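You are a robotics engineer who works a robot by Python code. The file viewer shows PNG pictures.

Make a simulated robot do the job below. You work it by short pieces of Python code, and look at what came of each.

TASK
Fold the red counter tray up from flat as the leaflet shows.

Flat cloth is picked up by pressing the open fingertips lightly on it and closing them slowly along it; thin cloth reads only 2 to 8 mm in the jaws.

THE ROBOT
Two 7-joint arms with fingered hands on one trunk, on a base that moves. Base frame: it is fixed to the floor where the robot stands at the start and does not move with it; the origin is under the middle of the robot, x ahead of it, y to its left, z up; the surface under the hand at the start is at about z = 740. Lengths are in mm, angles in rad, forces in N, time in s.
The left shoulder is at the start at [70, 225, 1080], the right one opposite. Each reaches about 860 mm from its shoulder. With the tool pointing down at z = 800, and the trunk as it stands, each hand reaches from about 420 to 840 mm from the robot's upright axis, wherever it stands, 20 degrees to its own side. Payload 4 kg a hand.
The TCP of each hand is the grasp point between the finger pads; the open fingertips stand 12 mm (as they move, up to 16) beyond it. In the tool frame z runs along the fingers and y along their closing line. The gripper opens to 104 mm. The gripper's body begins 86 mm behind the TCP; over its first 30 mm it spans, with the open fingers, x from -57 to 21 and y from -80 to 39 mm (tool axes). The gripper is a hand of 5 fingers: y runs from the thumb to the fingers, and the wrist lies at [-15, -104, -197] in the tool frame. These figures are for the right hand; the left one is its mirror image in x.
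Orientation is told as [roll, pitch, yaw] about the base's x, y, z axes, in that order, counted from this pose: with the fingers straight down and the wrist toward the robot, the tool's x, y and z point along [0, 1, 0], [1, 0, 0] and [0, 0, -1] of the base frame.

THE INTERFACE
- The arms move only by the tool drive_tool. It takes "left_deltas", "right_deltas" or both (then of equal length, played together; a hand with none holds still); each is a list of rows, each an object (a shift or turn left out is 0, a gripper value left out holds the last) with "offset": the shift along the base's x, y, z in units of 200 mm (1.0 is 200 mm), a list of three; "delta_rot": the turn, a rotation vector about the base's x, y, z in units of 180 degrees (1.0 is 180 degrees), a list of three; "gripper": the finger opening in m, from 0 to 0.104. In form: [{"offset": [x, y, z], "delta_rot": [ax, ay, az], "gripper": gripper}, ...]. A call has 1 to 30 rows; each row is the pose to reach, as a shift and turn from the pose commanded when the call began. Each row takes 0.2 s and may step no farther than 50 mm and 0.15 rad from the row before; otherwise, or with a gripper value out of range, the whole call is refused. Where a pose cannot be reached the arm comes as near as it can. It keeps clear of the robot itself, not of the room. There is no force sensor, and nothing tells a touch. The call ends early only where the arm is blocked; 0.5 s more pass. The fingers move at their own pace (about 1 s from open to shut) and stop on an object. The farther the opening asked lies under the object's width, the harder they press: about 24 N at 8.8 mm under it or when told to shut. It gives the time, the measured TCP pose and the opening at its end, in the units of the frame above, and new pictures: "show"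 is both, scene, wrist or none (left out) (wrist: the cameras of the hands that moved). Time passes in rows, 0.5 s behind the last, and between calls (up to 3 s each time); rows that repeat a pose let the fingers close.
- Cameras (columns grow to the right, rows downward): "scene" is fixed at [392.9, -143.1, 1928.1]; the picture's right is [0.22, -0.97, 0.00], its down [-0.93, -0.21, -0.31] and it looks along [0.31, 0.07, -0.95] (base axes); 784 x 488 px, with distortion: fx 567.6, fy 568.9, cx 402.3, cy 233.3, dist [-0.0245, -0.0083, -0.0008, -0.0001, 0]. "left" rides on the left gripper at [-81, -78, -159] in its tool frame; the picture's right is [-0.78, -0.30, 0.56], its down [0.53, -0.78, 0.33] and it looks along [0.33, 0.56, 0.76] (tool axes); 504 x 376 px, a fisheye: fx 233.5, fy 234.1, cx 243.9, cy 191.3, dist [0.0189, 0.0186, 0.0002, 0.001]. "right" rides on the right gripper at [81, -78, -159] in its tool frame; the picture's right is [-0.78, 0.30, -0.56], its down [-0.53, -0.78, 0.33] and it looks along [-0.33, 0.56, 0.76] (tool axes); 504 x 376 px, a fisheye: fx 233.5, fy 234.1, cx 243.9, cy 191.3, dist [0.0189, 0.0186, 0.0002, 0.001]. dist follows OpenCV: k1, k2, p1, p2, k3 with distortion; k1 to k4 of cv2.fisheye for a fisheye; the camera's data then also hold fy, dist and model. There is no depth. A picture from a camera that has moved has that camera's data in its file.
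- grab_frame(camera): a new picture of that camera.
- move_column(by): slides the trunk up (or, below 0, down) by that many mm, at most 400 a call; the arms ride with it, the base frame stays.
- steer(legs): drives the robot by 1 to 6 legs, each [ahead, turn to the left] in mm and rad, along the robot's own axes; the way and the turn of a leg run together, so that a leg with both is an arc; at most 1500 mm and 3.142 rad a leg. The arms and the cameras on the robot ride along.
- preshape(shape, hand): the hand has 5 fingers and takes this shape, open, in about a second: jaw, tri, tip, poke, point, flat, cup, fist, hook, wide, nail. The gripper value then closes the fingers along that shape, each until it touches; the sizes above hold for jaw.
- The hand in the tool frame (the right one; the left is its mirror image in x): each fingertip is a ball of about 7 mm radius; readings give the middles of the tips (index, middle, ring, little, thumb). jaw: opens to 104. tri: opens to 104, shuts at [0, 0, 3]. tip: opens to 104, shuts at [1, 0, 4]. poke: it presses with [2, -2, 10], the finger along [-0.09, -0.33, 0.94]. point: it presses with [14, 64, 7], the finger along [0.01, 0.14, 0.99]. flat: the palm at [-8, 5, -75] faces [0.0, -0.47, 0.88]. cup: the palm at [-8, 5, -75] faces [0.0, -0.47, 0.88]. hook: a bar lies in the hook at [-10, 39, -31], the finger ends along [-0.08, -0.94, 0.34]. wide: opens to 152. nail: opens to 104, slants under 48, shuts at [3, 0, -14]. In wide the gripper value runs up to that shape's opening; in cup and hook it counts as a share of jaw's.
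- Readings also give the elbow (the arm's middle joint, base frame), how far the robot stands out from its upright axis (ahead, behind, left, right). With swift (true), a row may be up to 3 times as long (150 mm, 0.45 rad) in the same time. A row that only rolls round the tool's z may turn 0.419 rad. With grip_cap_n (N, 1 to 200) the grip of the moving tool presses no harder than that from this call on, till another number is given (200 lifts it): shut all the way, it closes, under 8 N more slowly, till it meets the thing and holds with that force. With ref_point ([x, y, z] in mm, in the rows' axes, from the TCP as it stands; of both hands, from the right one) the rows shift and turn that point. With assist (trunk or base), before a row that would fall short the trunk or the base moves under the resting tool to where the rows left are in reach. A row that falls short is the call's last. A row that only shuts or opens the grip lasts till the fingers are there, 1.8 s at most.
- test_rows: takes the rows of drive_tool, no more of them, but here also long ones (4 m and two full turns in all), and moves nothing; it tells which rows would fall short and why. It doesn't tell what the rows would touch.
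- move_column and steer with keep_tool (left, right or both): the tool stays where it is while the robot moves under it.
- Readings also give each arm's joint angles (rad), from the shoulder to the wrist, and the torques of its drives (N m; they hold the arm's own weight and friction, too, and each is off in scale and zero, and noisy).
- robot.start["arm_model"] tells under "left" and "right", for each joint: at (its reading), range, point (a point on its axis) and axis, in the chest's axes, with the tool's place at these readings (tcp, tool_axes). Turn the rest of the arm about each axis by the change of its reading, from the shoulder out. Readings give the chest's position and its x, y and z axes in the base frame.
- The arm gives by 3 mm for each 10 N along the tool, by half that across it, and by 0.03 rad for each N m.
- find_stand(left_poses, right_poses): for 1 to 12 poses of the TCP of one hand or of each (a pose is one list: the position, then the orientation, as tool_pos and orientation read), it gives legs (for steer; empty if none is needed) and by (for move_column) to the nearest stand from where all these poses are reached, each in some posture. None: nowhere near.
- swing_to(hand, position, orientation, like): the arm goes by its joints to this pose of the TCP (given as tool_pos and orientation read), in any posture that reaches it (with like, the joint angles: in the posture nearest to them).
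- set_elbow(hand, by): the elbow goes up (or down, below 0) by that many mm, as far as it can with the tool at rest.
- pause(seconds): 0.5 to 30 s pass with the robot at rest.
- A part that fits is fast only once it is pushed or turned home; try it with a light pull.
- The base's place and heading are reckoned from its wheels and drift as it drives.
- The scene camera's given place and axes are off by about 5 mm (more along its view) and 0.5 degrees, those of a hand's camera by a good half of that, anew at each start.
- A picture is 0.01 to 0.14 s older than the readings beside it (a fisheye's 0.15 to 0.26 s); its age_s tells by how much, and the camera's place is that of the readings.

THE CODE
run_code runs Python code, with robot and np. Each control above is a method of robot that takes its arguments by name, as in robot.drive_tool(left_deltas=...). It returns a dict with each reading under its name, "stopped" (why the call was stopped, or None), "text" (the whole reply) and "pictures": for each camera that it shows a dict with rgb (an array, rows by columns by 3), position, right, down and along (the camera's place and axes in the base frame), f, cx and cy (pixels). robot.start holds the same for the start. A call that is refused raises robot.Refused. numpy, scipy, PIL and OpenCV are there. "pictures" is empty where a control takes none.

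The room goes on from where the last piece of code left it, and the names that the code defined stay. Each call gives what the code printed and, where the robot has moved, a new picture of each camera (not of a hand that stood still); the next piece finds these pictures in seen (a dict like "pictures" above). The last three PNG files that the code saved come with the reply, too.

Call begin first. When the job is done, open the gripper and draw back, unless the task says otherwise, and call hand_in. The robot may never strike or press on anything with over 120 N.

Request:
begin()

```text
The code runs in /workdir/runs/start0.
clock: 0.0
left_tool_pos: [546.2, 258.7, 1022.3]
left_orientation: [-0.001, 0.001, 0.001]
left_opening: 103.7
left_shape: jaw
left_fingertips: [[-6.8, 57.7, 3.0], [11.4, 58.7, 4.6], [27.8, 60.0, 0.5], [43.1, 57.7, -19.2], [0.1, -58.8, 2.2]]
left_joint angles: [1.21, 0.805, -0.606, 1.922, 0.998, -1.864, 0.702]
left_joint torques: [14.06, 1.93, 5.49, 1.48, -0.62, 0.53, -0.01]
left_elbow: [295.1, 456.5, 1013.1]
right_tool_pos: [514.1, -162.7, 1045.7]
right_orientation: [0.0, 0.0, -0.001]
right_opening: 103.5
right_shape: jaw
right_fingertips: [[5.9, 57.7, 2.9], [-11.3, 59.6, 4.3], [-28.6, 58.8, -0.4], [-43.1, 56.4, -19.2], [0.0, -59.4, 2.4]]
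right_joint angles: [1.803, 0.81, -1.306, 1.998, 1.297, -1.649, 1.141]
right_joint torques: [16.19, -0.69, 3.15, -2.92, -0.76, 0.6, -0.21]
right_elbow: [301.7, -450.1, 1140.7]
trunk travel left (down, up): [-575.0, 365.0]
robot x, y, heading: [1.2, -1.2, -0.001]
stands out: [622.0, 270.0, 536.0, 521.0]
chest position: [0.3, -0.0, 1079.8]
chest axes: [[1.0, 0.0, -0.0002], [0.0, 1.0, 0.0], [0.0002, 0.0, 1.0]]
at 0 s; pictures: scene, right, left
```

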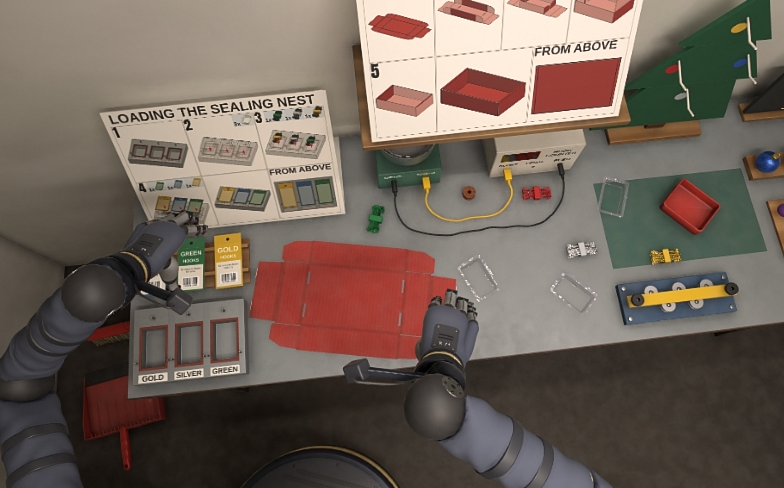

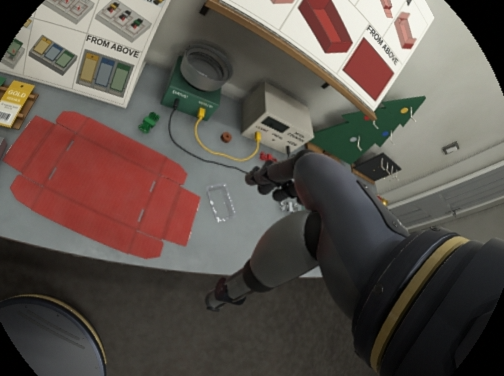

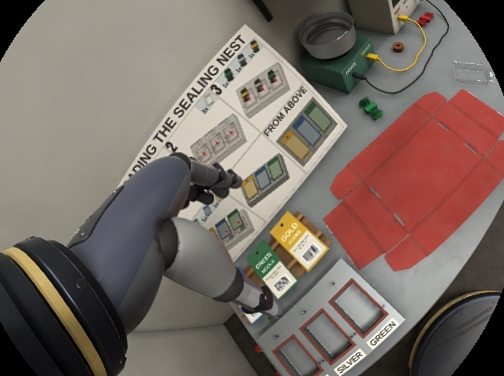

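```python
import numpy as np, cv2
from PIL import Image
st=robot.start
print(st.keys())
for k,v in st['pictures'].items():
    print(k,{a:b for a,b in v.items() if a!='rgb'})
print(st['arm_model'])
def crop(img,x0,y0,x1,y1,s,name):
    im=Image.fromarray(np.asarray(img).astype(np.uint8)[y0:y1,x0:x1]).resize((int((x1-x0)*s),int((y1-y0)*s)),Image.LANCZOS); im.save(name)
sc=st['pictures']['scene']['rgb']
crop(sc,345,0,645,150,5,'a.png')
crop(sc,235,220,485,380,6,'b.png')
```

```text
dict_keys(['stopped', 'text', 'clock', 'left_tool_pos', 'left_orientation', 'left_opening', 'left_shape', 'left_fingertips', 'left_joint angles', 'left_joint torques', 'left_elbow', 'right_tool_pos', 'right_orientation', 'right_opening', 'right_shape', 'right_fingertips', 'right_joint angles', 'right_joint torques', 'right_elbow', 'trunk travel left (down, up)', 'robot x, y, heading', 'stands out', 'chest position', 'chest axes', 'pictures', 'arm_model'])
scene {'position': array([ 392.9, -143.1, 1928.1]), 'right': array([ 0.2243, -0.9745,  0.    ]), 'down': array([-0.9252, -0.2129, -0.3141]), 'along': array([ 0.3061,  0.0704, -0.9494]), 'f': 567.6, 'cx': 402.3, 'cy': 233.3, 'fy': 568.9, 'dist': array([-0.0245, -0.0083, -0.0008, -0.0001,  0.    ]), 'model': 'radial', 'age_s': 0.101}
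right {'position': array([ 436.9,  -83. , 1205.3]), 'right': array([ 0.2944, -0.777 ,  0.5566]), 'down': array([-0.777 , -0.5337, -0.3342]), 'along': array([ 0.5566, -0.3341, -0.7607]), 'f': 233.5, 'cx': 243.9, 'cy': 191.3, 'fy': 234.1, 'dist': array([0.0189, 0.0186, 0.0002, 0.001 ]), 'model': 'fisheye', 'age_s': 0.217}
left {'position': array([ 468.6,  179.2, 1181.7]), 'right': array([-0.2984, -0.7753, -0.5567]), 'down': array([-0.7758,  0.5368, -0.3317]), 'along': array([ 0.5559,  0.3329, -0.7616]), 'f': 233.5, 'cx': 243.9, 'cy': 191.3, 'fy': 234.1, 'dist': array([0.0189, 0.0186, 0.0002, 0.001 ]), 'model': 'fisheye', 'age_s': 0.182}
{'left': {'at': [1.21021, 0.80425, -0.60615, 1.92126, 0.99868, -1.86331, 0.7025], 'range': [[-1.15192, 2.96706], [-0.40143, 2.56563], [-2.56563, 2.56563], [0.03491, 2.51327], [-2.86234, 2.86234], [-2.00713, 2.00713], [-3.00197, 3.00197]], 'point': [[69.8, 155.0, 0.1], [69.8, 225.0, 0.1], [134.1, 296.3, -24.1], [297.5, 454.8, -68.2], [355.0, 404.2, -2.0], [441.4, 273.8, 139.3], [474.5, 273.8, 95.4]], 'axis': [[0.0, -1.0, 0.0], [0.3527, 0.0, 0.9357], [-0.6491, -0.7203, 0.2446], [0.353, -0.57, -0.7419], [-0.41, 0.6186, -0.6703], [-0.5159, -0.7633, -0.3888], [-0.6019, 0.0001, 0.7985]], 'slides': [False, False, False, False, False, False, False], 'tcp': [545.9, 258.8, -57.9], 'tool_axes': [[0.0, 1.0, -0.0001], [1.0, 0.0, 0.0002], [0.0002, -0.0001, -1.0]]}, 'right': {'at': [1.80293, 0.81018, -1.30533, 1.99893, 1.2973, -1.64951, 1.14162], 'range': [[-1.15192, 2.96706], [-0.40143, 2.56563], [-2.56563, 2.56563], [0.03491, 2.51327], [-2.86234, 2.86234], [-2.00713, 2.00713], [-3.00197, 3.00197]], 'point': [[69.8, -155.0, 0.1], [69.8, -225.0, 0.1], [136.2, -296.7, 15.8], [303.6, -450.8, 60.8], [349.2, -368.6, 98.1], [409.4, -177.6, 164.1], [442.5, -177.6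, 120.2]], 'axis': [[0.0, -1.0, 0.0], [0.2302, 0.0, -0.9731], [0.6709, -0.7244, 0.1587], [-0.4071, -0.1809, 0.8953], [0.2853, 0.906, 0.3128], [0.7254, -0.4174, 0.5473], [0.602, -0.0007, -0.7985]], 'slides': [False, False, False, False, False, False, False], 'tcp': [513.9, -162.7, -33.1], 'tool_axes': [[0.0015, 1.0, 0.0003], [1.0, -0.0015, 0.0002], [0.0002, 0.0003, -1.0]]}}
at 0 s; pictures: a.png, b.png
```

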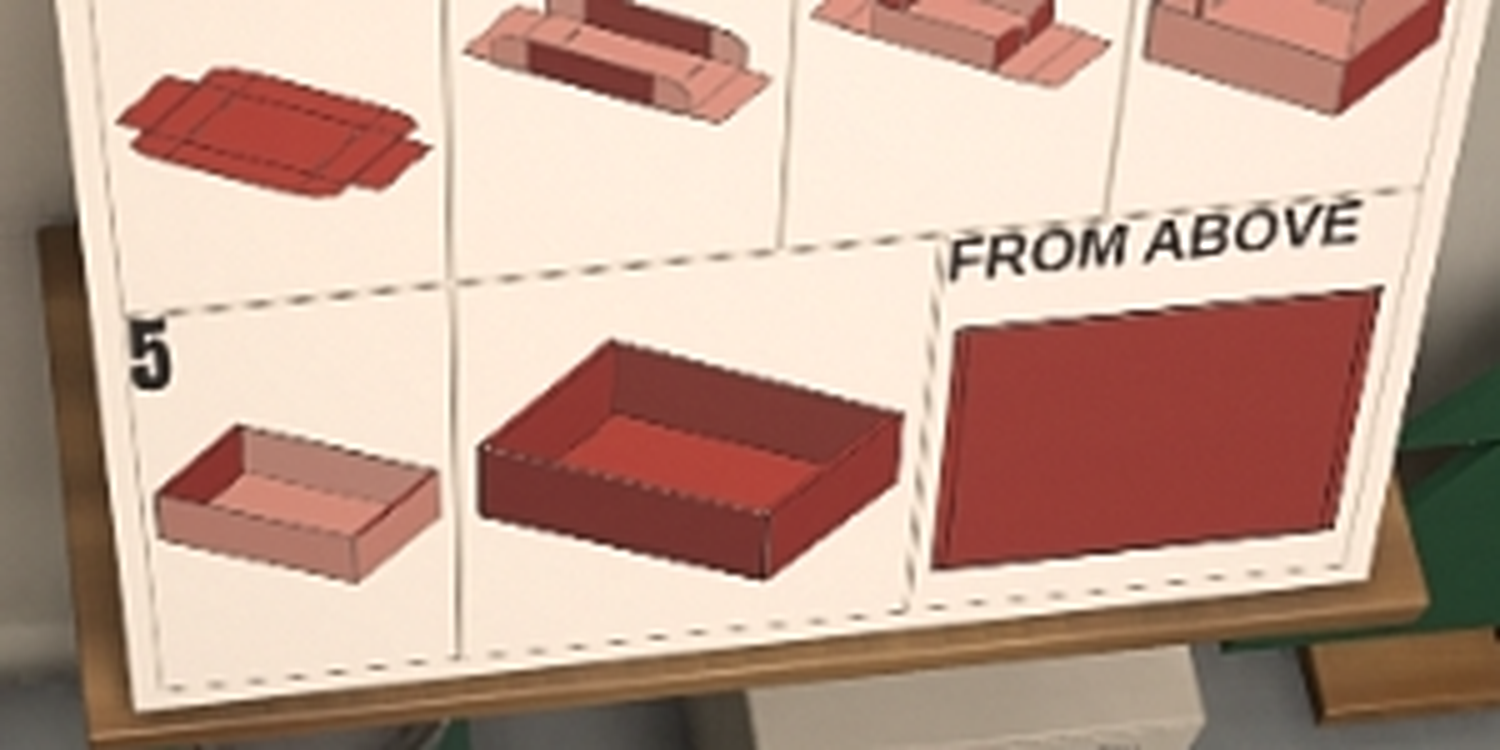

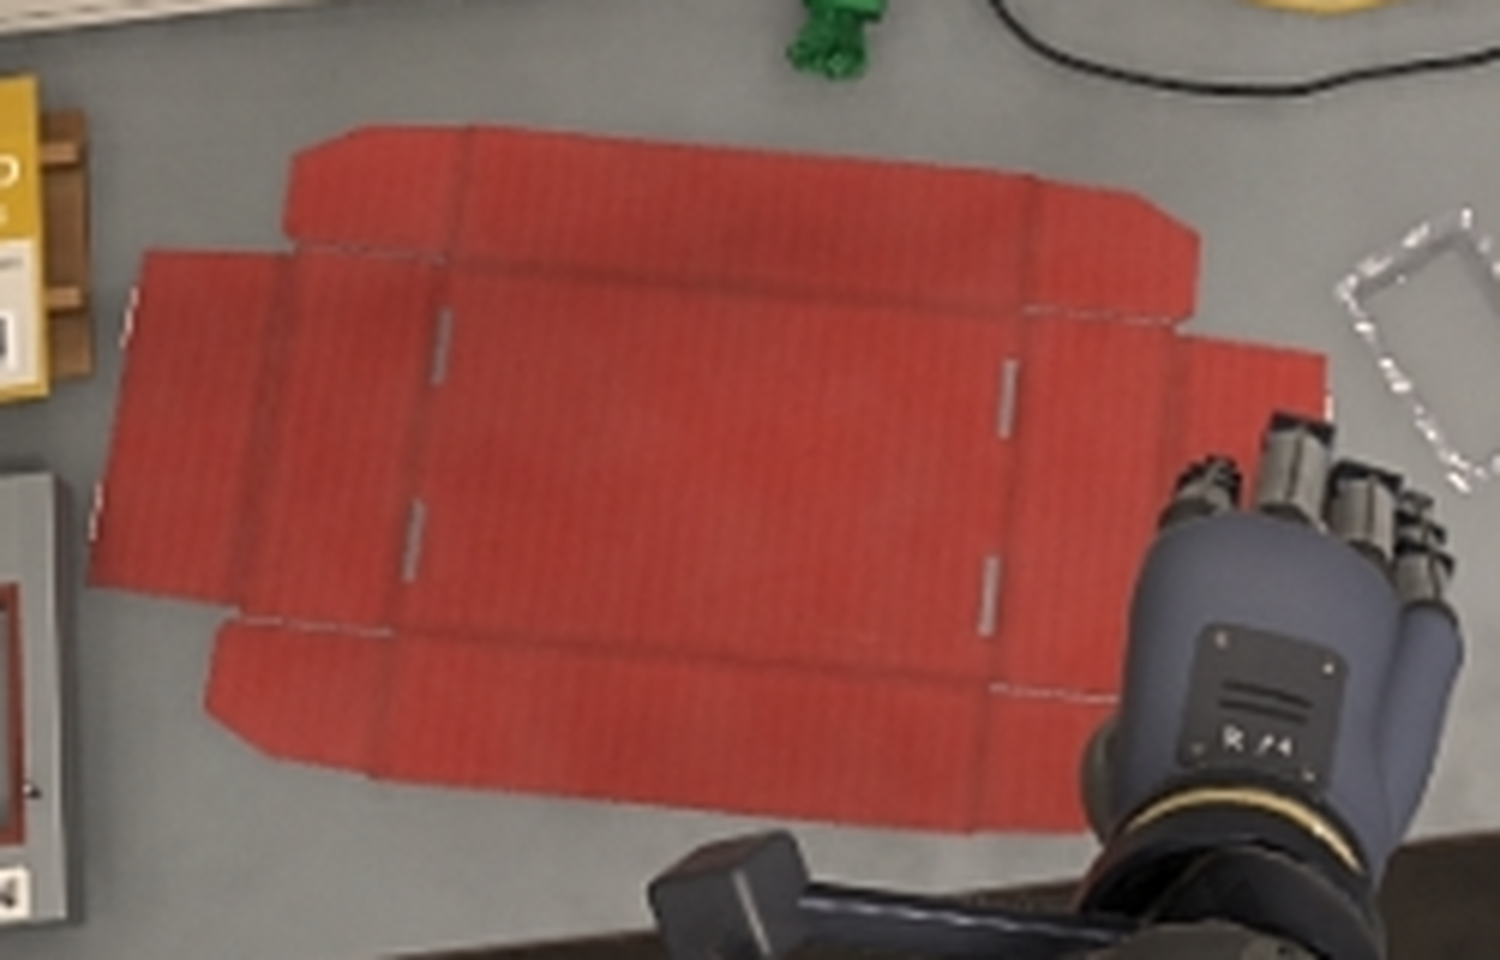

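```python
from scipy.spatial.transform import Rotation as Rot, Slerp
R0=np.array([[0,1,0],[1,0,0],[0,0,-1.]]).T
def ori2R(o): return Rot.from_euler('xyz',o).as_matrix()@R0
def R2ori(R): return Rot.from_matrix(R@R0.T).as_euler('xyz')
def Rx(a): return Rot.from_euler('x',a,degrees=True).as_matrix()
def Ry(a): return Rot.from_euler('y',a,degrees=True).as_matrix()
def Rz(a): return Rot.from_euler('z',a,degrees=True).as_matrix()
S={'last':st}
cmd={h:(np.array(st[h+'_tool_pos'],float),ori2R(st[h+'_orientation'])) for h in('left','right')}
def meas(h,r=None):
    r=r or S['last']; return np.array(r[h+'_tool_pos'],float),ori2R(r[h+'_orientation'])
def sync(h): cmd[h]=meas(h)
def ray(pic,u,v):
    K=np.array([[pic['f'],0,pic['cx']],[0,pic['fy'],pic['cy']],[0,0,1]])
    p=np.array([[[u,v]]],float)
    if pic['model']=='fisheye':
        x=(u-pic['cx'])/pic['f'];y=(v-pic['cy'])/pic['fy'];td=np.hypot(x,y);k=pic['dist'];t=td
        for _ in range(20): t=td/(1+k[0]*t**2+k[1]*t**4+k[2]*t**6+k[3]*t**8)
        c=np.array([np.sin(t)*x/max(td,1e-9),np.sin(t)*y/max(td,1e-9),np.cos(t)])
    else:
        n=cv2.undistortPoints(p,K,np.array(pic['dist']))[0,0]; c=np.array([n[0],n[1],1])
    d=c[0]*pic['right']+c[1]*pic['down']+c[2]*pic['along']
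    return np.array(pic['position'],float),d/np.linalg.norm(d)
def hit(pic,u,v,z):
    o,d=ray(pic,u,v); return o+d*(z-o[2])/d[2]
def proj(pic,P):
    P=np.atleast_2d(P)-pic['position']
    x=P@pic['right'];y=P@pic['down'];z=P@pic['along'];k=pic['dist']
    if pic['model']=='fisheye':
        r=np.hypot(x,y);t=np.arctan2(r,z);td=t*(1+k[0]*t**2+k[1]*t**4+k[2]*t**6+k[3]*t**8)
        a=td*x/np.maximum(r,1e-9);b=td*y/np.maximum(r,1e-9)
    else:
        x=x/z;y=y/z;r2=x*x+y*y;f=1+k[0]*r2+k[1]*r2**2+k[4]*r2**3
        a=x*f+2*k[2]*x*y+k[3]*(r2+2*x*x);b=y*f+k[2]*(r2+2*y*y)+2*k[3]*x*y
    return np.stack([a*pic['f']+pic['cx'],b*pic['fy']+pic['cy']],1)
def tri(rays):
    A=np.zeros((3,3));b=np.zeros(3)
    for o,d in rays:
        M=np.eye(3)-np.outer(d,d);A+=M;b+=M@o
    P=np.linalg.solve(A,b)
    return P,[np.linalg.norm(np.cross(P-o,d)) for o,d in rays]
def interp(p0,Ra,p1,Rb,step=30,astep=0.12,n=None):
    rv=Rot.from_matrix(Rb@Ra.T).as_rotvec()
    if n is None: n=max(1,int(np.ceil(max(np.linalg.norm(p1-p0)/step,np.linalg.norm(rv)/astep))))
    return [(p0+(p1-p0)*i/n,Rot.from_rotvec(rv*i/n).as_matrix()@Ra) for i in range(1,n+1)]
def mkrows(h,poses):
    p0,Ra=cmd[h];rows=[]
    for q in poses:
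        r={'offset':[float(a) for a in (q[0]-p0)/200],'delta_rot':[float(a) for a in Rot.from_matrix(q[1]@Ra.T).as_rotvec()/np.pi]}
        if len(q)>2 and q[2] is not None: r['gripper']=float(q[2])/1000
        rows.append(r)
    return rows
def report(r,hs=('left','right')):
    for h in hs:
        p,R=meas(h,r)
        print(h,'pos',p.round(1),'err',(p-cmd[h][0]).round(1),'aerr',np.degrees(Rot.from_matrix(R@cmd[h][1].T).as_rotvec()).round(1),'open',r[h+'_opening'],'q',r[h+'_joint angles'],'elb',r[h+'_elbow'])
    if r['stopped']: print('STOPPED',r['stopped'])
def play(left=None,right=None,quiet=False,**kw):
    seq={h:list(s) for h,s in(('left',left),('right',right)) if s}
    n=max(len(s) for s in seq.values())
    for h in seq: seq[h]+= [seq[h][-1]]*(n-len(seq[h]))
    for i in range(0,n,30):
        a={h+'_deltas':mkrows(h,seq[h][i:i+30]) for h in seq}
        r=robot.drive_tool(**a,**kw);S['last']=r
        for h in seq: cmd[h]=seq[h][i:i+30][-1][:2]
        if r['stopped']:
            report(r,seq.keys()); print(r['text'][:600])
            for h in seq: sync(h)
            raise RuntimeError('stopped')
    if not quiet: report(r,seq.keys())
    return r
def path(h,wps,step=30,astep=0.12,start=None):
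    p,R=start or cmd[h];out=[]
    for w in wps:
        p1=np.array(w[0],float);R1=R if len(w)<2 or w[1] is None else w[1]
        g=w[2] if len(w)>2 else None
        out+=[(a,b,g) for a,b in interp(p,R,p1,R1,step,astep)]
        p,R=p1,R1
    return out
def go(h,p,R=None,g=None,step=30,astep=0.12,**kw):
    return play(**{h:path(h,[(p,R,g)],step,astep)},**kw)
def test(h,poses):
    r=robot.test_rows(**{h+'_deltas':mkrows(h,poses)}); print(r['text']); return r
def grab(c):
    r=robot.grab_frame(camera=c); return r['pictures'][c]
def view(pic,target,fov,W=1000,H=750,up=(0,0,1),name=None):
    o=np.array(pic['position'],float);z=np.array(target,float)-o;z/=np.linalg.norm(z)
    x=np.cross(z,up);x/=np.linalg.norm(x);y=np.cross(z,x)
    f=W/2/np.tan(np.radians(fov/2))
    uu,vv=np.meshgrid(np.arange(W)-W/2,np.arange(H)-H/2)
    D=z*f+uu[...,None]*x+vv[...,None]*y
    m=proj(pic,o+D.reshape(-1,3)).reshape(H,W,2).astype(np.float32)
    im=cv2.remap(np.asarray(pic['rgb']).astype(np.uint8),m[...,0],m[...,1],cv2.INTER_CUBIC)
    if name: Image.fromarray(im).save(name)
    return im
scn=st['pictures']['scene']
P0=st['pictures']
def cp(x,y): return (235+x/6-0.5,220+y/6-0.5)
for nm,(x,y) in dict(FL=(450,262),FR=(1024,310),NL=(393,632),NR=(988,688),farL=(470,126),farR=(1035,177),nearL=(373,777),nearR=(975,832),endLf=(145,252),endLn=(88,583),endRf=(1326,354)).items():
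    print(nm,hit(scn,*cp(x,y),740).round(1))
go('right',[514,-190,1150],Rz(20)@Ry(-45)@R0)
```

```text
FL [664.5 125.9 740. ]
FR [693.7 -80.3 740. ]
NL [531.3 108.8 740. ]
NR [559.1 -98.2 740. ]
farL [715.7 132.8 740. ]
farR [743.1 -73.1 740. ]
nearL [481.6 101.6 740. ]
nearR [ 510.2 -105.   740. ]
endLf [643.1 234.7 740. ]
endLn [523.5 218.1 740. ]
endRf [ 702.1 -189.3  740. ]
right pos [ 514.4 -189.2 1153.4] err [0.4 0.8 3.4] aerr [-0.2  0.  -0.1] open 103.8 q [1.656, 1.25, -1.103, 2.335, 0.89, -0.955, 0.995] elb [188.9, -530.8, 1099.5]
at 2 s; pictures: scene, right
```

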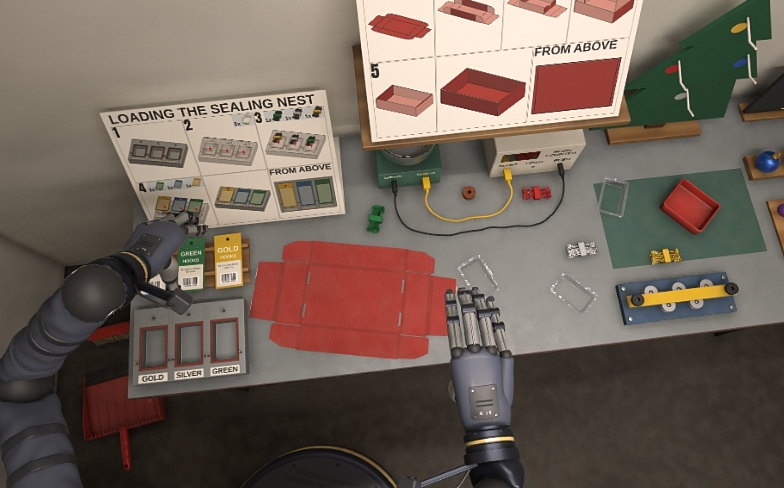

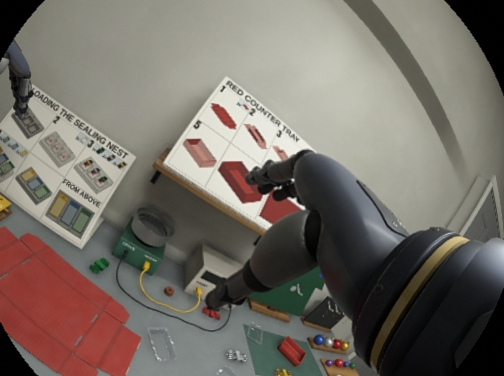

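```python
pr=seen['right']
print(tri([ray(scn,372,142),ray(pr,165,163)]))
BL=tri([ray(scn,372,142),ray(pr,165,163)])[0]
print(hit(scn,619,116,BL[2]))
print(ray(pr,226,77))
view(pr,BL+[30,-180,130],70,name='a.png')
```

```text
(array([ 809.98782292,    6.1281693 , 1079.91992988]), [np.float64(1.5580879261072977), np.float64(1.5580879261073397)])
[ 952.67662033 -391.83546467 1079.91992988]
(array([ 328.1, -169.7, 1208.6]), array([0.91857241, 0.34518659, 0.19253818]))
at 2 s; pictures: a.png
```

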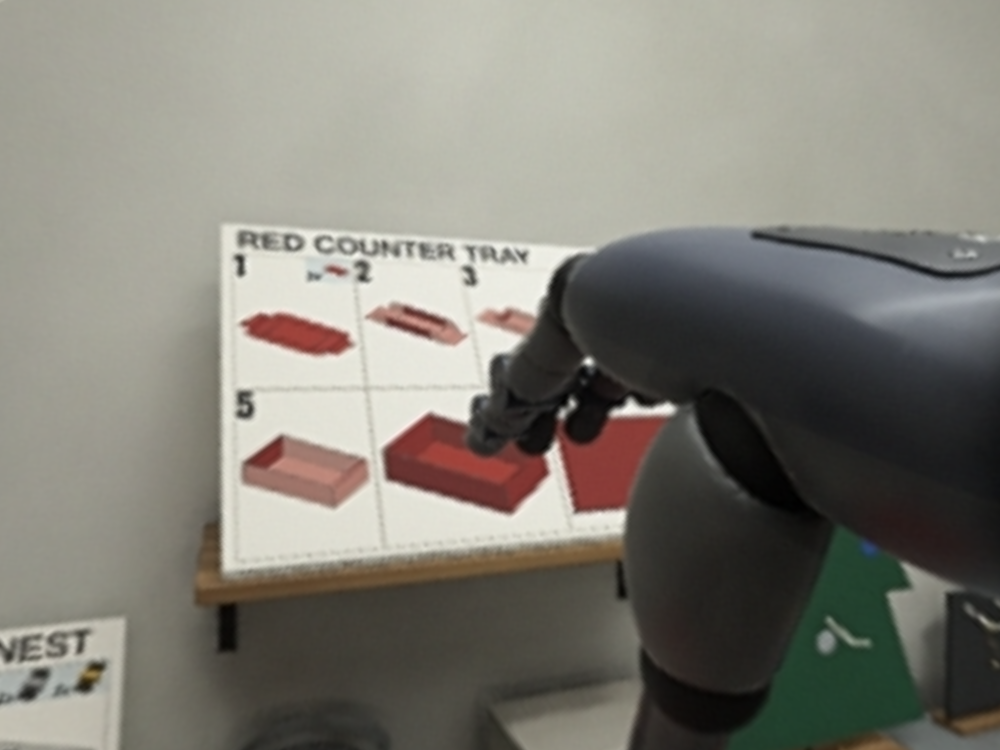

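```python
ps=path('right',[([715,-340,1210],Rz(-5)@Ry(-25)@R0)])
test('right',ps[-1:])
play(right=ps)
pr=grab('right');print(pr['position'])
view(pr,[925,-180,1220],85,W=1400,H=1000,name='a.png')
```

```text
every row is in reach
right fingertips at the last pose, as now bent (base frame): [[769.0, -339.0, 1233.0], [769.0, -356.0, 1232.0], [766.0, -373.0, 1236.0], [755.0, -387.0, 1252.0], [663.0, -335.0, 1184.0]]
right pos [ 712.7 -340.8 1211.6] err [-2.3 -0.8  1.6] aerr [0.1 0.4 0.3] open 103.8 q [1.897, 0.78, -1.223, 1.222, 1.077, -1.241, 0.49] elb [301.5, -444.6, 1168.9]
[ 582.4 -249.6 1324.8]
at 4 s; pictures: scene, right, a.png
```

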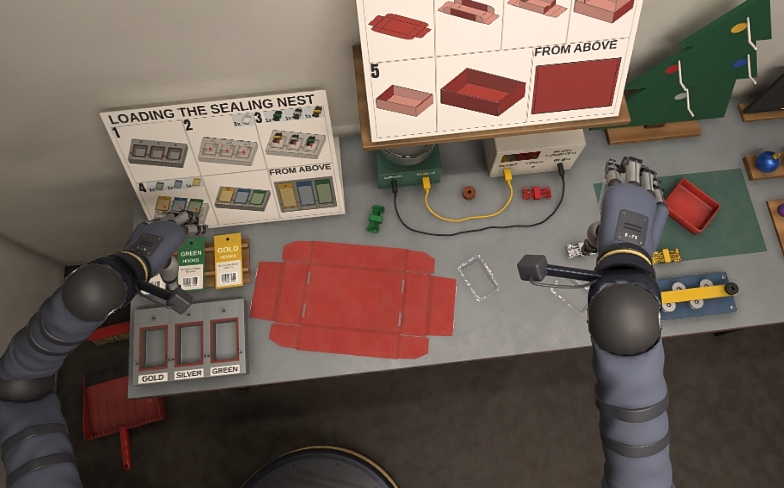

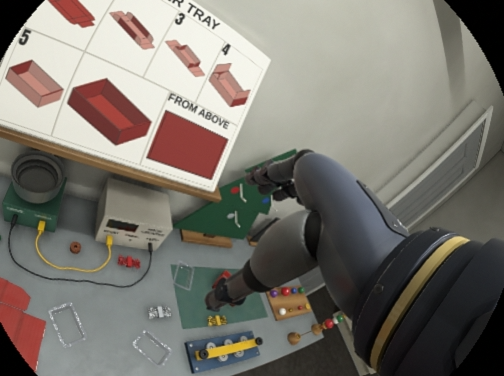

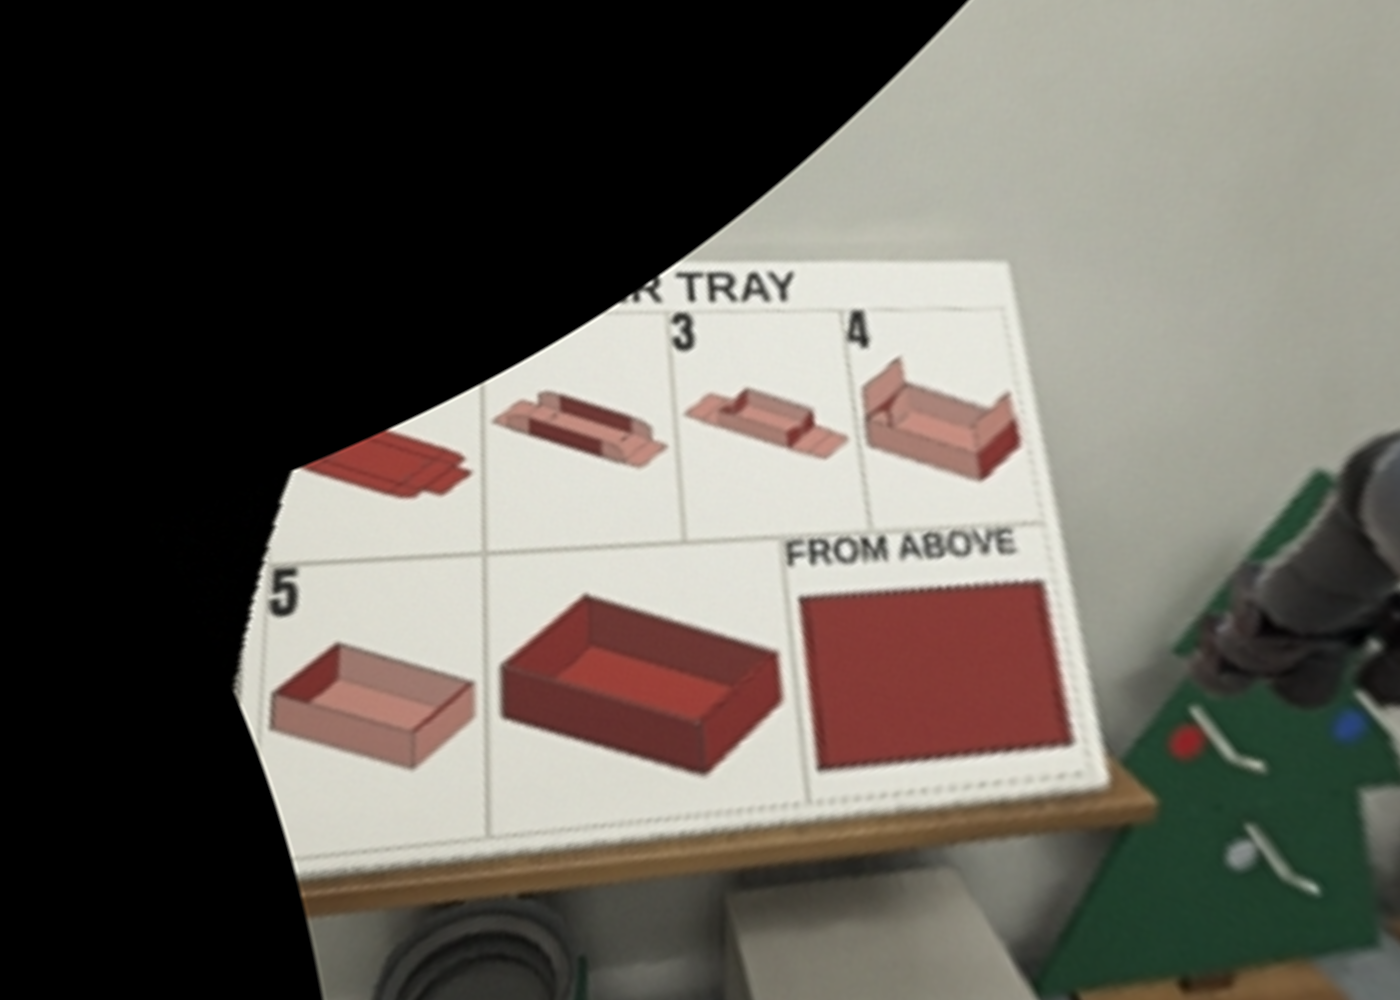

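```python
play(right=path('right',[([560,-250,1100],R0),([560,-150,900],Rz(30)@R0)]),left=path('left',[([530,258,1022],R0),([530,190,900],Rz(-20)@R0)]))
pr=grab('right');pl=grab('left');ps_=grab('scene')
V1=dict(r=pr,l=pl,s=ps_)
def ortho(pic,z,c=(612,14),ang=7.85,half=(150,240),s=3,name=None,grid=True):
    a=np.radians(ang);u=np.array([np.cos(a),np.sin(a),0]);v=np.array([-np.sin(a),np.cos(a),0])
    W=int(2*half[1]*s);H=int(2*half[0]*s)
    jj,ii=np.meshgrid(np.arange(W),np.arange(H))
    P=np.array([c[0],c[1],z])+((H/2-ii)/s)[...,None]*u+((W/2-jj)/s)[...,None]*v
    m=proj(pic,P.reshape(-1,3)).reshape(H,W,2).astype(np.float32)
    im=cv2.remap(np.asarray(pic['rgb']).astype(np.uint8),m[...,0],m[...,1],cv2.INTER_CUBIC)
    if grid:
        for k in range(-400,401,50):
            for l in range(-400,401,50):
                x=int(W/2-l*s);y=int(H/2-k*s)
                cv2.drawMarker(im,(x,y),(0,255,255) if (k or l) else (255,255,0),cv2.MARKER_CROSS,8,1)
    if name: Image.fromarray(im).save(name)
    return im
ortho(pr,742,name='a.png');ortho(pl,742,name='b.png');ortho(ps_,742,name='c.png')
```

```text
left pos [528.9 187.9 900.6] err [-1.1 -2.1  0.6] aerr [ 0.1 -0.2  0. ] open 103.7 q [0.986, 0.853, -0.791, 2.051, 0.986, -1.477, 0.581] elb [268.2, 465.0, 972.8]
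right pos [ 560.  -148.   901.5] err [0.  2.  1.5] aerr [-0.3  0.  -0.1] open 103.8 q [1.442, 0.864, -1.356, 1.892, 1.206, -1.145, 0.543] elb [294.3, -461.6, 1059.3]
at 8 s; pictures: scene, right, left, a.png, b.png, c.png
```

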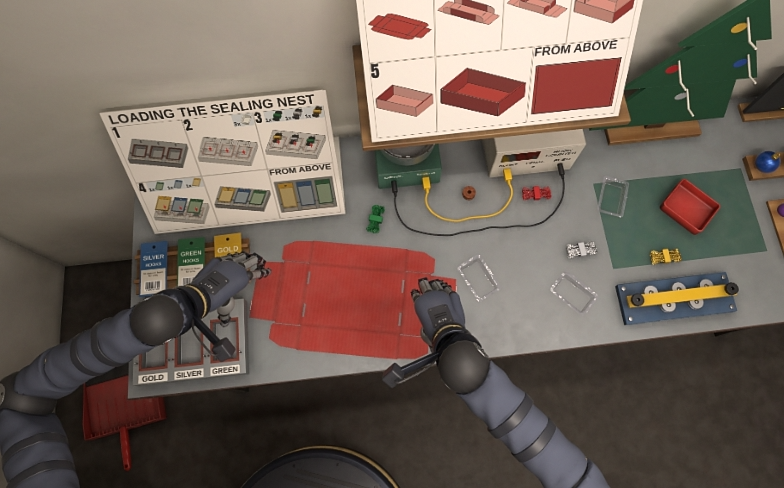

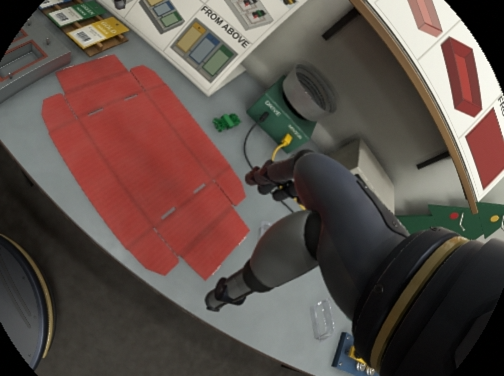

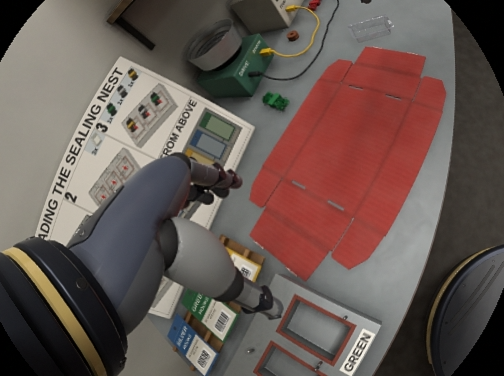

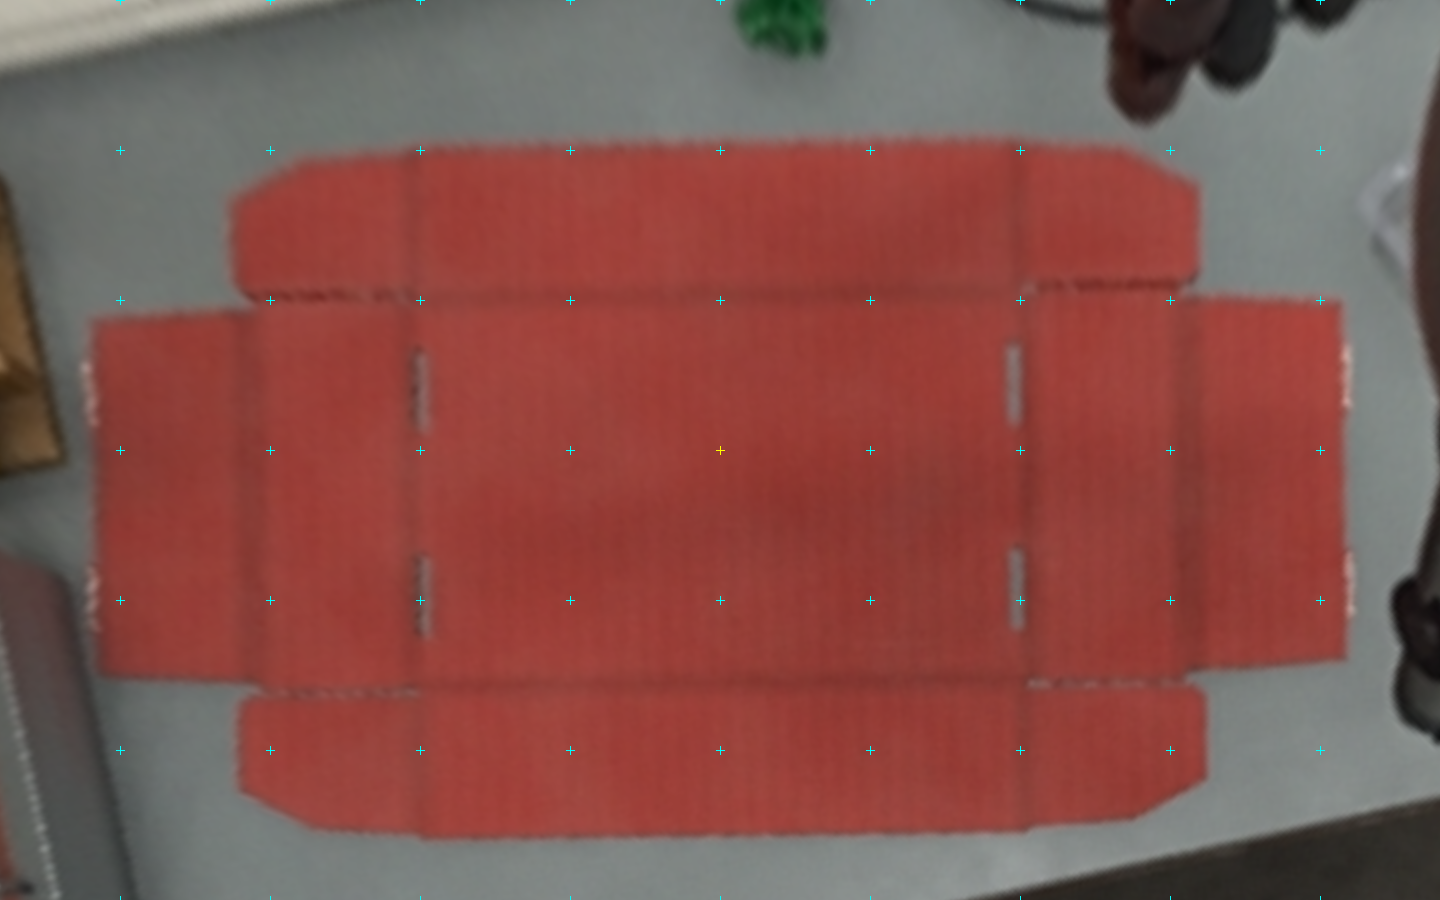

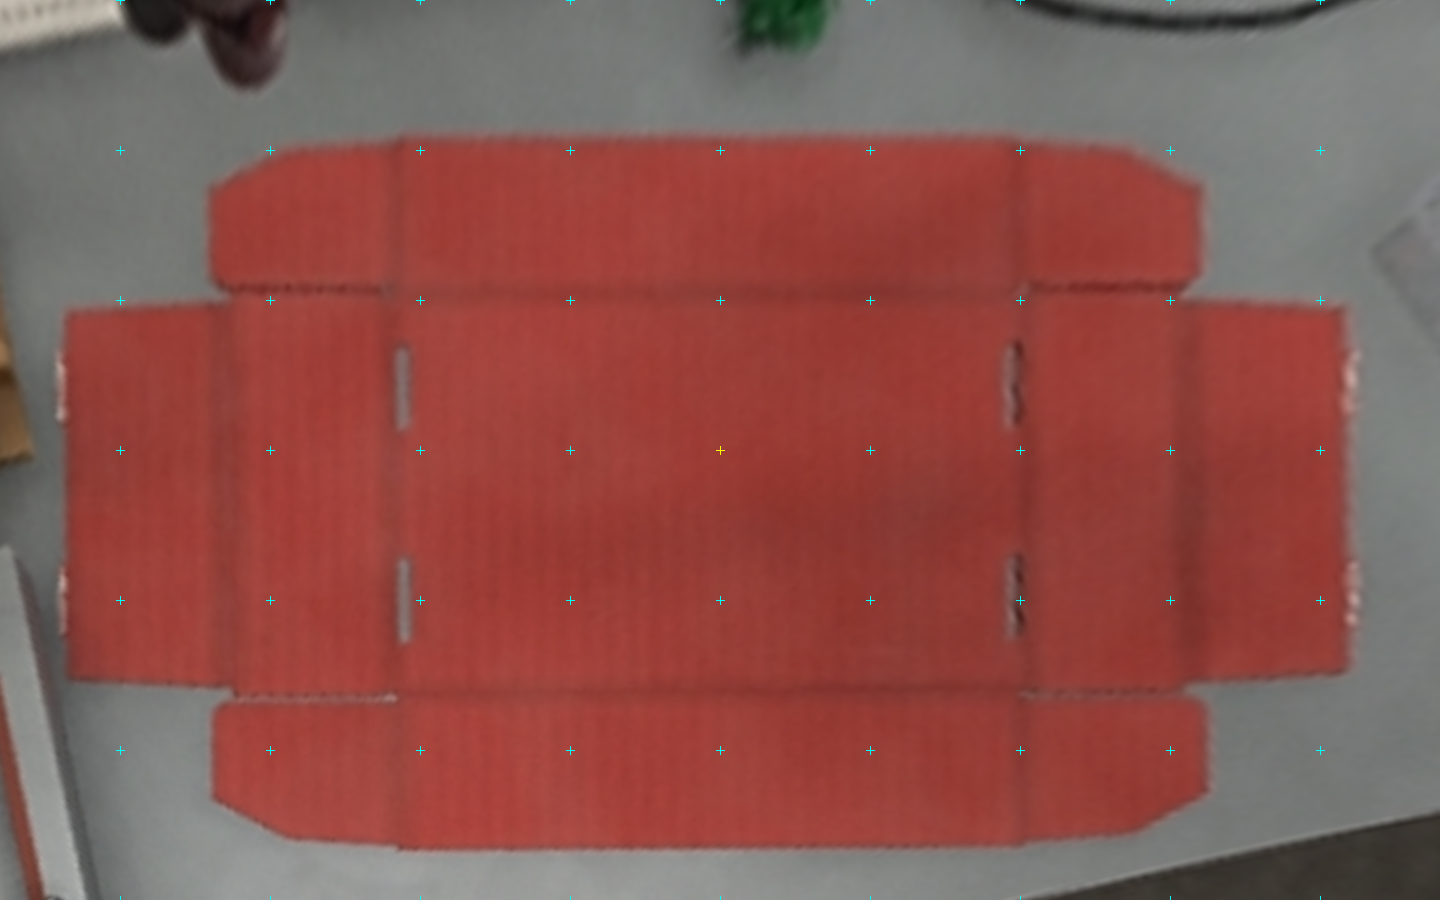

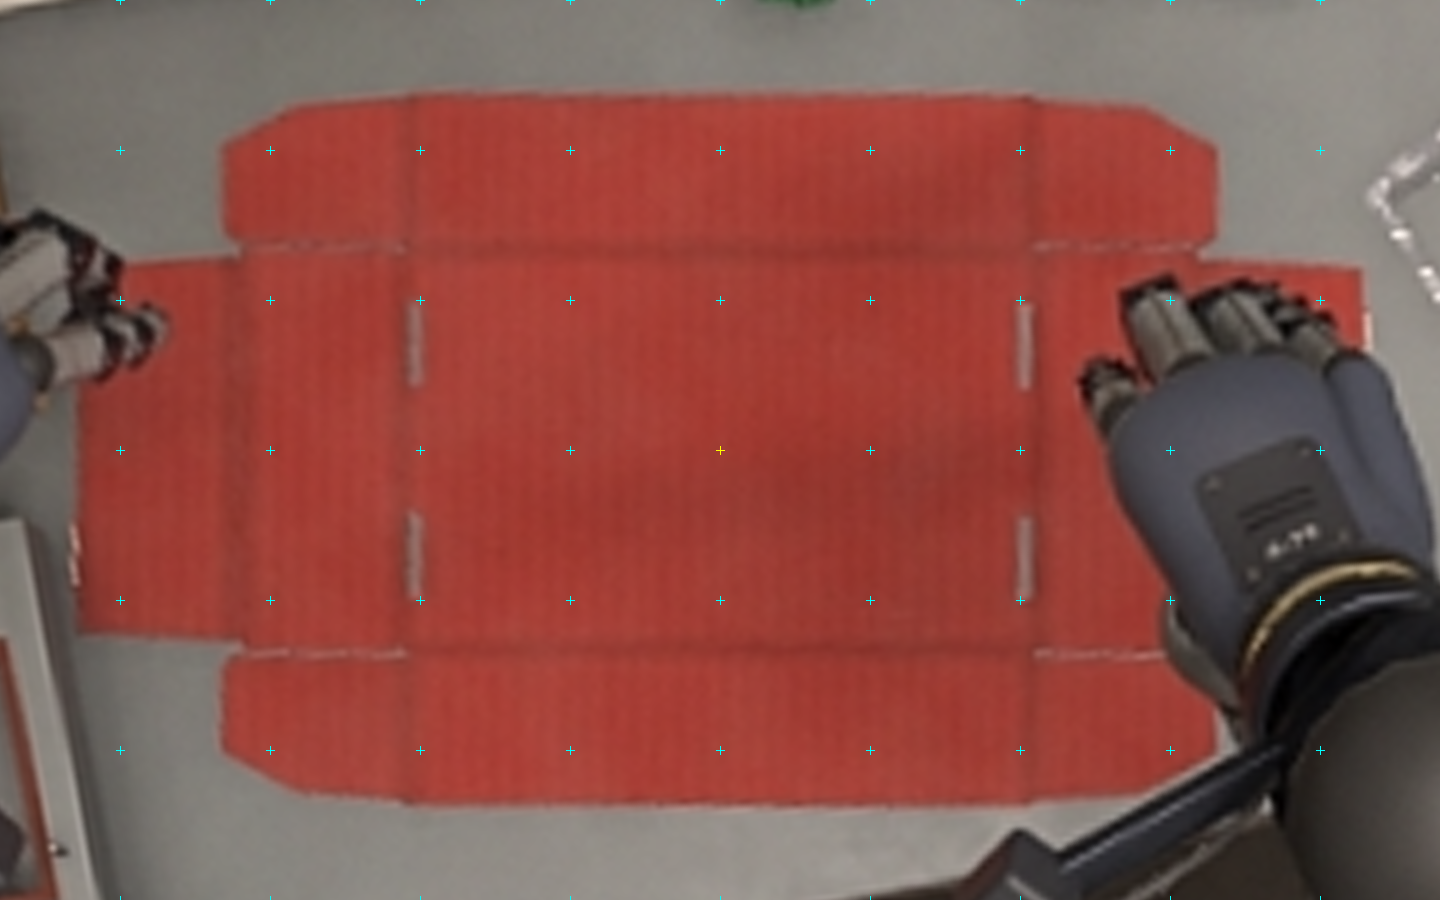

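```python
r=robot.preshape(shape='nail',hand='right');S['last']=r;print(r['right_fingertips'],r['right_opening'])
ims=[]
for g in (104,70,48,40,30,15,0):
    r=play(right=[(*cmd['right'],g)]*3,quiet=True)
    print(g,r['right_opening'],r['right_fingertips'])
    p=grab('right');P,R=meas('right')
    ims.append(view(p,P,45,W=480,H=400,up=-R[:,2]))
ims.append(ims[-1]*0)
Image.fromarray(np.vstack([np.hstack(ims[:4]),np.hstack(ims[4:])])).save('a.png')
```

```text
[[-0.5, 57.8, 2.1], [-8.8, -3.1, -41.9], [-24.5, -6.2, -52.0], [-36.2, -8.4, -56.6], [0.0, -59.4, 2.4]] 97.8
104 97.7 [[-0.5, 57.8, 2.1], [-8.7, -4.3, -46.7], [-25.2, -7.0, -54.4], [-36.6, -9.0, -61.1], [0.5, -60.3, 1.5]]
70 70.8 [[0.0, 39.9, 3.2], [-8.7, -4.3, -46.7], [-25.1, -7.2, -56.0], [-36.6, -8.9, -61.6], [0.0, -41.3, 3.3]]
48 48.3 [[0.9, 31.5, -13.4], [-8.7, -4.3, -46.7], [-25.0, -6.9, -55.2], [-37.0, -8.1, -61.9], [0.4, -32.3, -13.8]]
40 40.0 [[1.5, 27.3, -13.6], [-8.7, -4.3, -46.7], [-24.2, -8.0, -56.4], [-36.3, -10.0, -62.7], [0.5, -26.8, -14.7]]
30 29.7 [[2.4, 21.5, -13.7], [-8.7, -4.3, -46.7], [-24.9, -6.8, -54.6], [-36.3, -10.0, -62.7], [1.5, -23.0, -14.5]]
15 14.8 [[3.0, 14.3, -13.3], [-8.7, -4.3, -46.7], [-24.9, -6.8, -54.6], [-35.3, -7.7, -62.1], [3.5, -15.9, -15.5]]
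0 0.0 [[4.9, 3.2, -14.4], [-9.2, -4.2, -51.4], [-24.6, -8.0, -59.1], [-35.0, -8.5, -65.3], [2.3, -5.5, -16.9]]
at 19 s; pictures: scene, right, a.png
```

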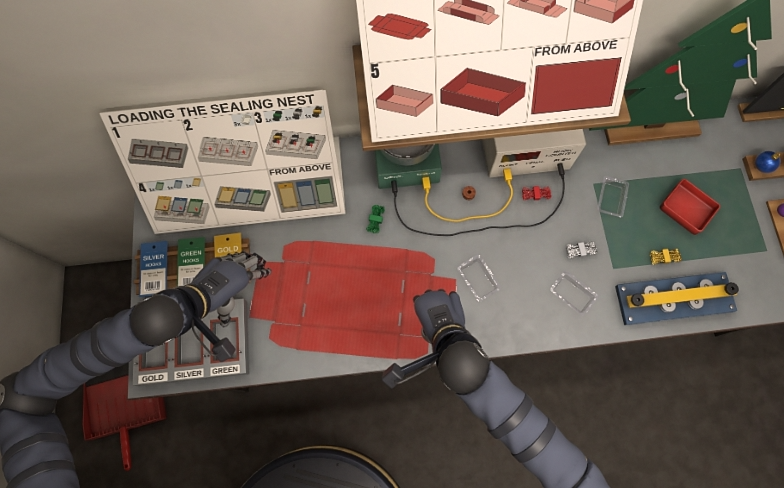

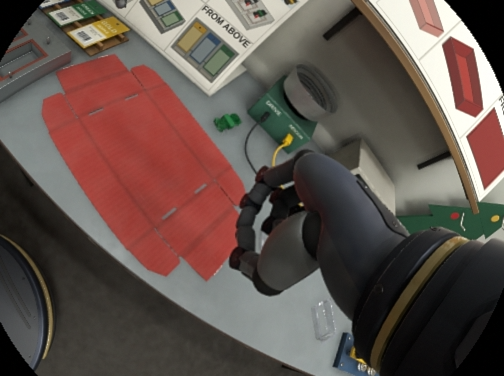

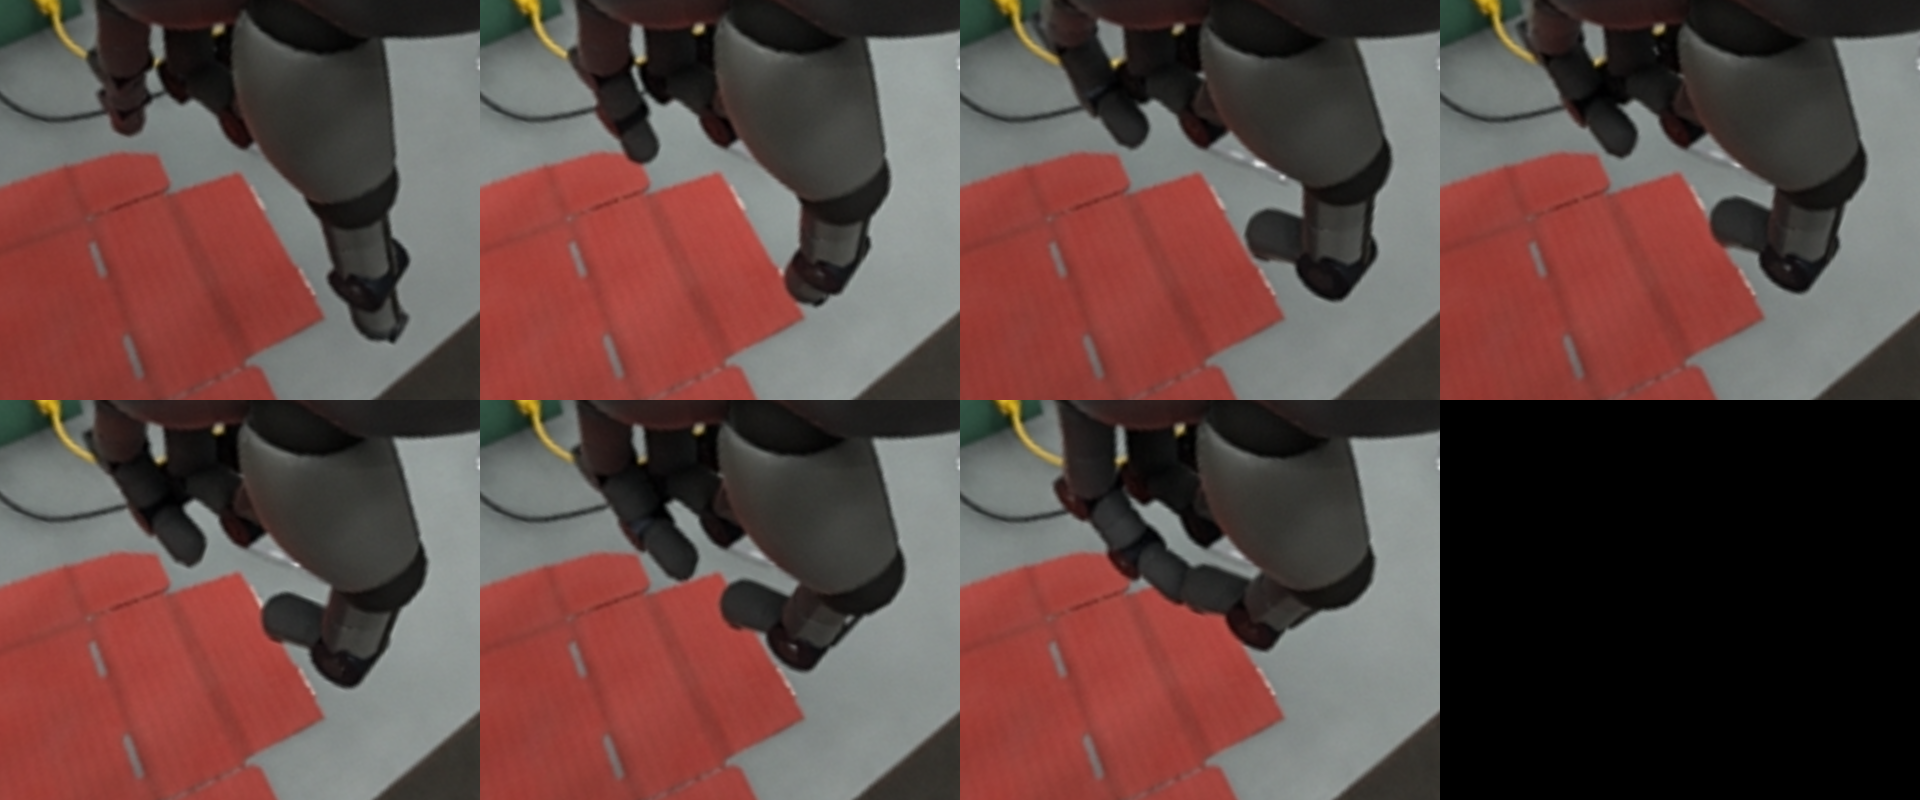

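```python
def Rzy(z,y):
    z=np.array(z,float);z/=np.linalg.norm(z);y=np.array(y,float);y-=z*(y@z);y/=np.linalg.norm(y)
    return np.stack([np.cross(y,z),y,z],1)
Rs=Rzy([0.5,0.87,0],[0.87,-0.5,0])
print(Rs)
go('left',[620,240,1000],R0)
ps=path('right',[([560,-100,1000],Rz(30)@R0,45),([560,0,1040],Rs,45),([550,140,1040],Rs,45)])
test('right',ps)
play(right=ps)
def toolview(pic,h,x=0,c=(0,-30),half=(100,80),s=5,name=None):
    P,R=meas(h)
    W=int(2*half[0]*s);H=int(2*half[1]*s)
    jj,ii=np.meshgrid(np.arange(W),np.arange(H))
    Q=P+x*R[:,0]+(c[0]+(jj-W/2)/s)[...,None]*R[:,1]+(c[1]+(ii-H/2)/s)[...,None]*R[:,2]
    m=proj(pic,Q.reshape(-1,3)).reshape(H,W,2).astype(np.float32)
    im=cv2.remap(np.asarray(pic['rgb']).astype(np.uint8),m[...,0],m[...,1],cv2.INTER_CUBIC)
    im=(255*(im/255.)**0.6).astype(np.uint8)
    for k in range(-200,201,20):
        for l in range(-200,201,20):
            cv2.drawMarker(im,(int(W/2+(k-c[0])*s),int(H/2+(l-c[1])*s)),(0,255,255) if (k or l) else (255,255,0),cv2.MARKER_CROSS,7,1)
    for t in np.array(S['last'][h+'_fingertips'])[[0,4]]:
        cv2.circle(im,(int(W/2+(t[1]-c[0])*s),int(H/2+(t[2]-c[1])*s)),7*s,(0,255,0),1)
    if name: Image.fromarray(im).save(name)
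    return im
pl=grab('left');toolview(pl,'right',s=7,name='a.png');Image.fromarray(pl['rgb']).save('b.png')
```

```text
[[-0.          0.86701394  0.49828388]
 [ 0.         -0.49828388  0.86701394]
 [ 1.          0.          0.        ]]
left pos [ 620.4  239.5 1000. ] err [ 0.4 -0.5  0. ] aerr [-0.1  0.2 -0.2] open 103.7 q [1.285, 0.702, -0.778, 1.663, 0.918, -1.688, 0.639] elb [324.4, 428.1, 1025.3]
every row is in reach
right fingertips at the last pose, as now bent (base frame): [[546.0, 126.0, 1046.0], [519.0, 90.0, 1033.0], [514.0, 85.0, 1016.0], [510.0, 81.0, 1004.0], [537.0, 129.0, 1043.0]]
right pos [ 549.5  142.  1042.5] err [-0.5  2.   2.5] aerr [ 0.2  0.1 -0.1] open 45.0 q [0.801, 0.08, -1.021, 1.976, -0.351, -1.152, 2.463] elb [313.7, -232.4, 859.1]
at 26 s; pictures: scene, right, left, a.png, b.png
```

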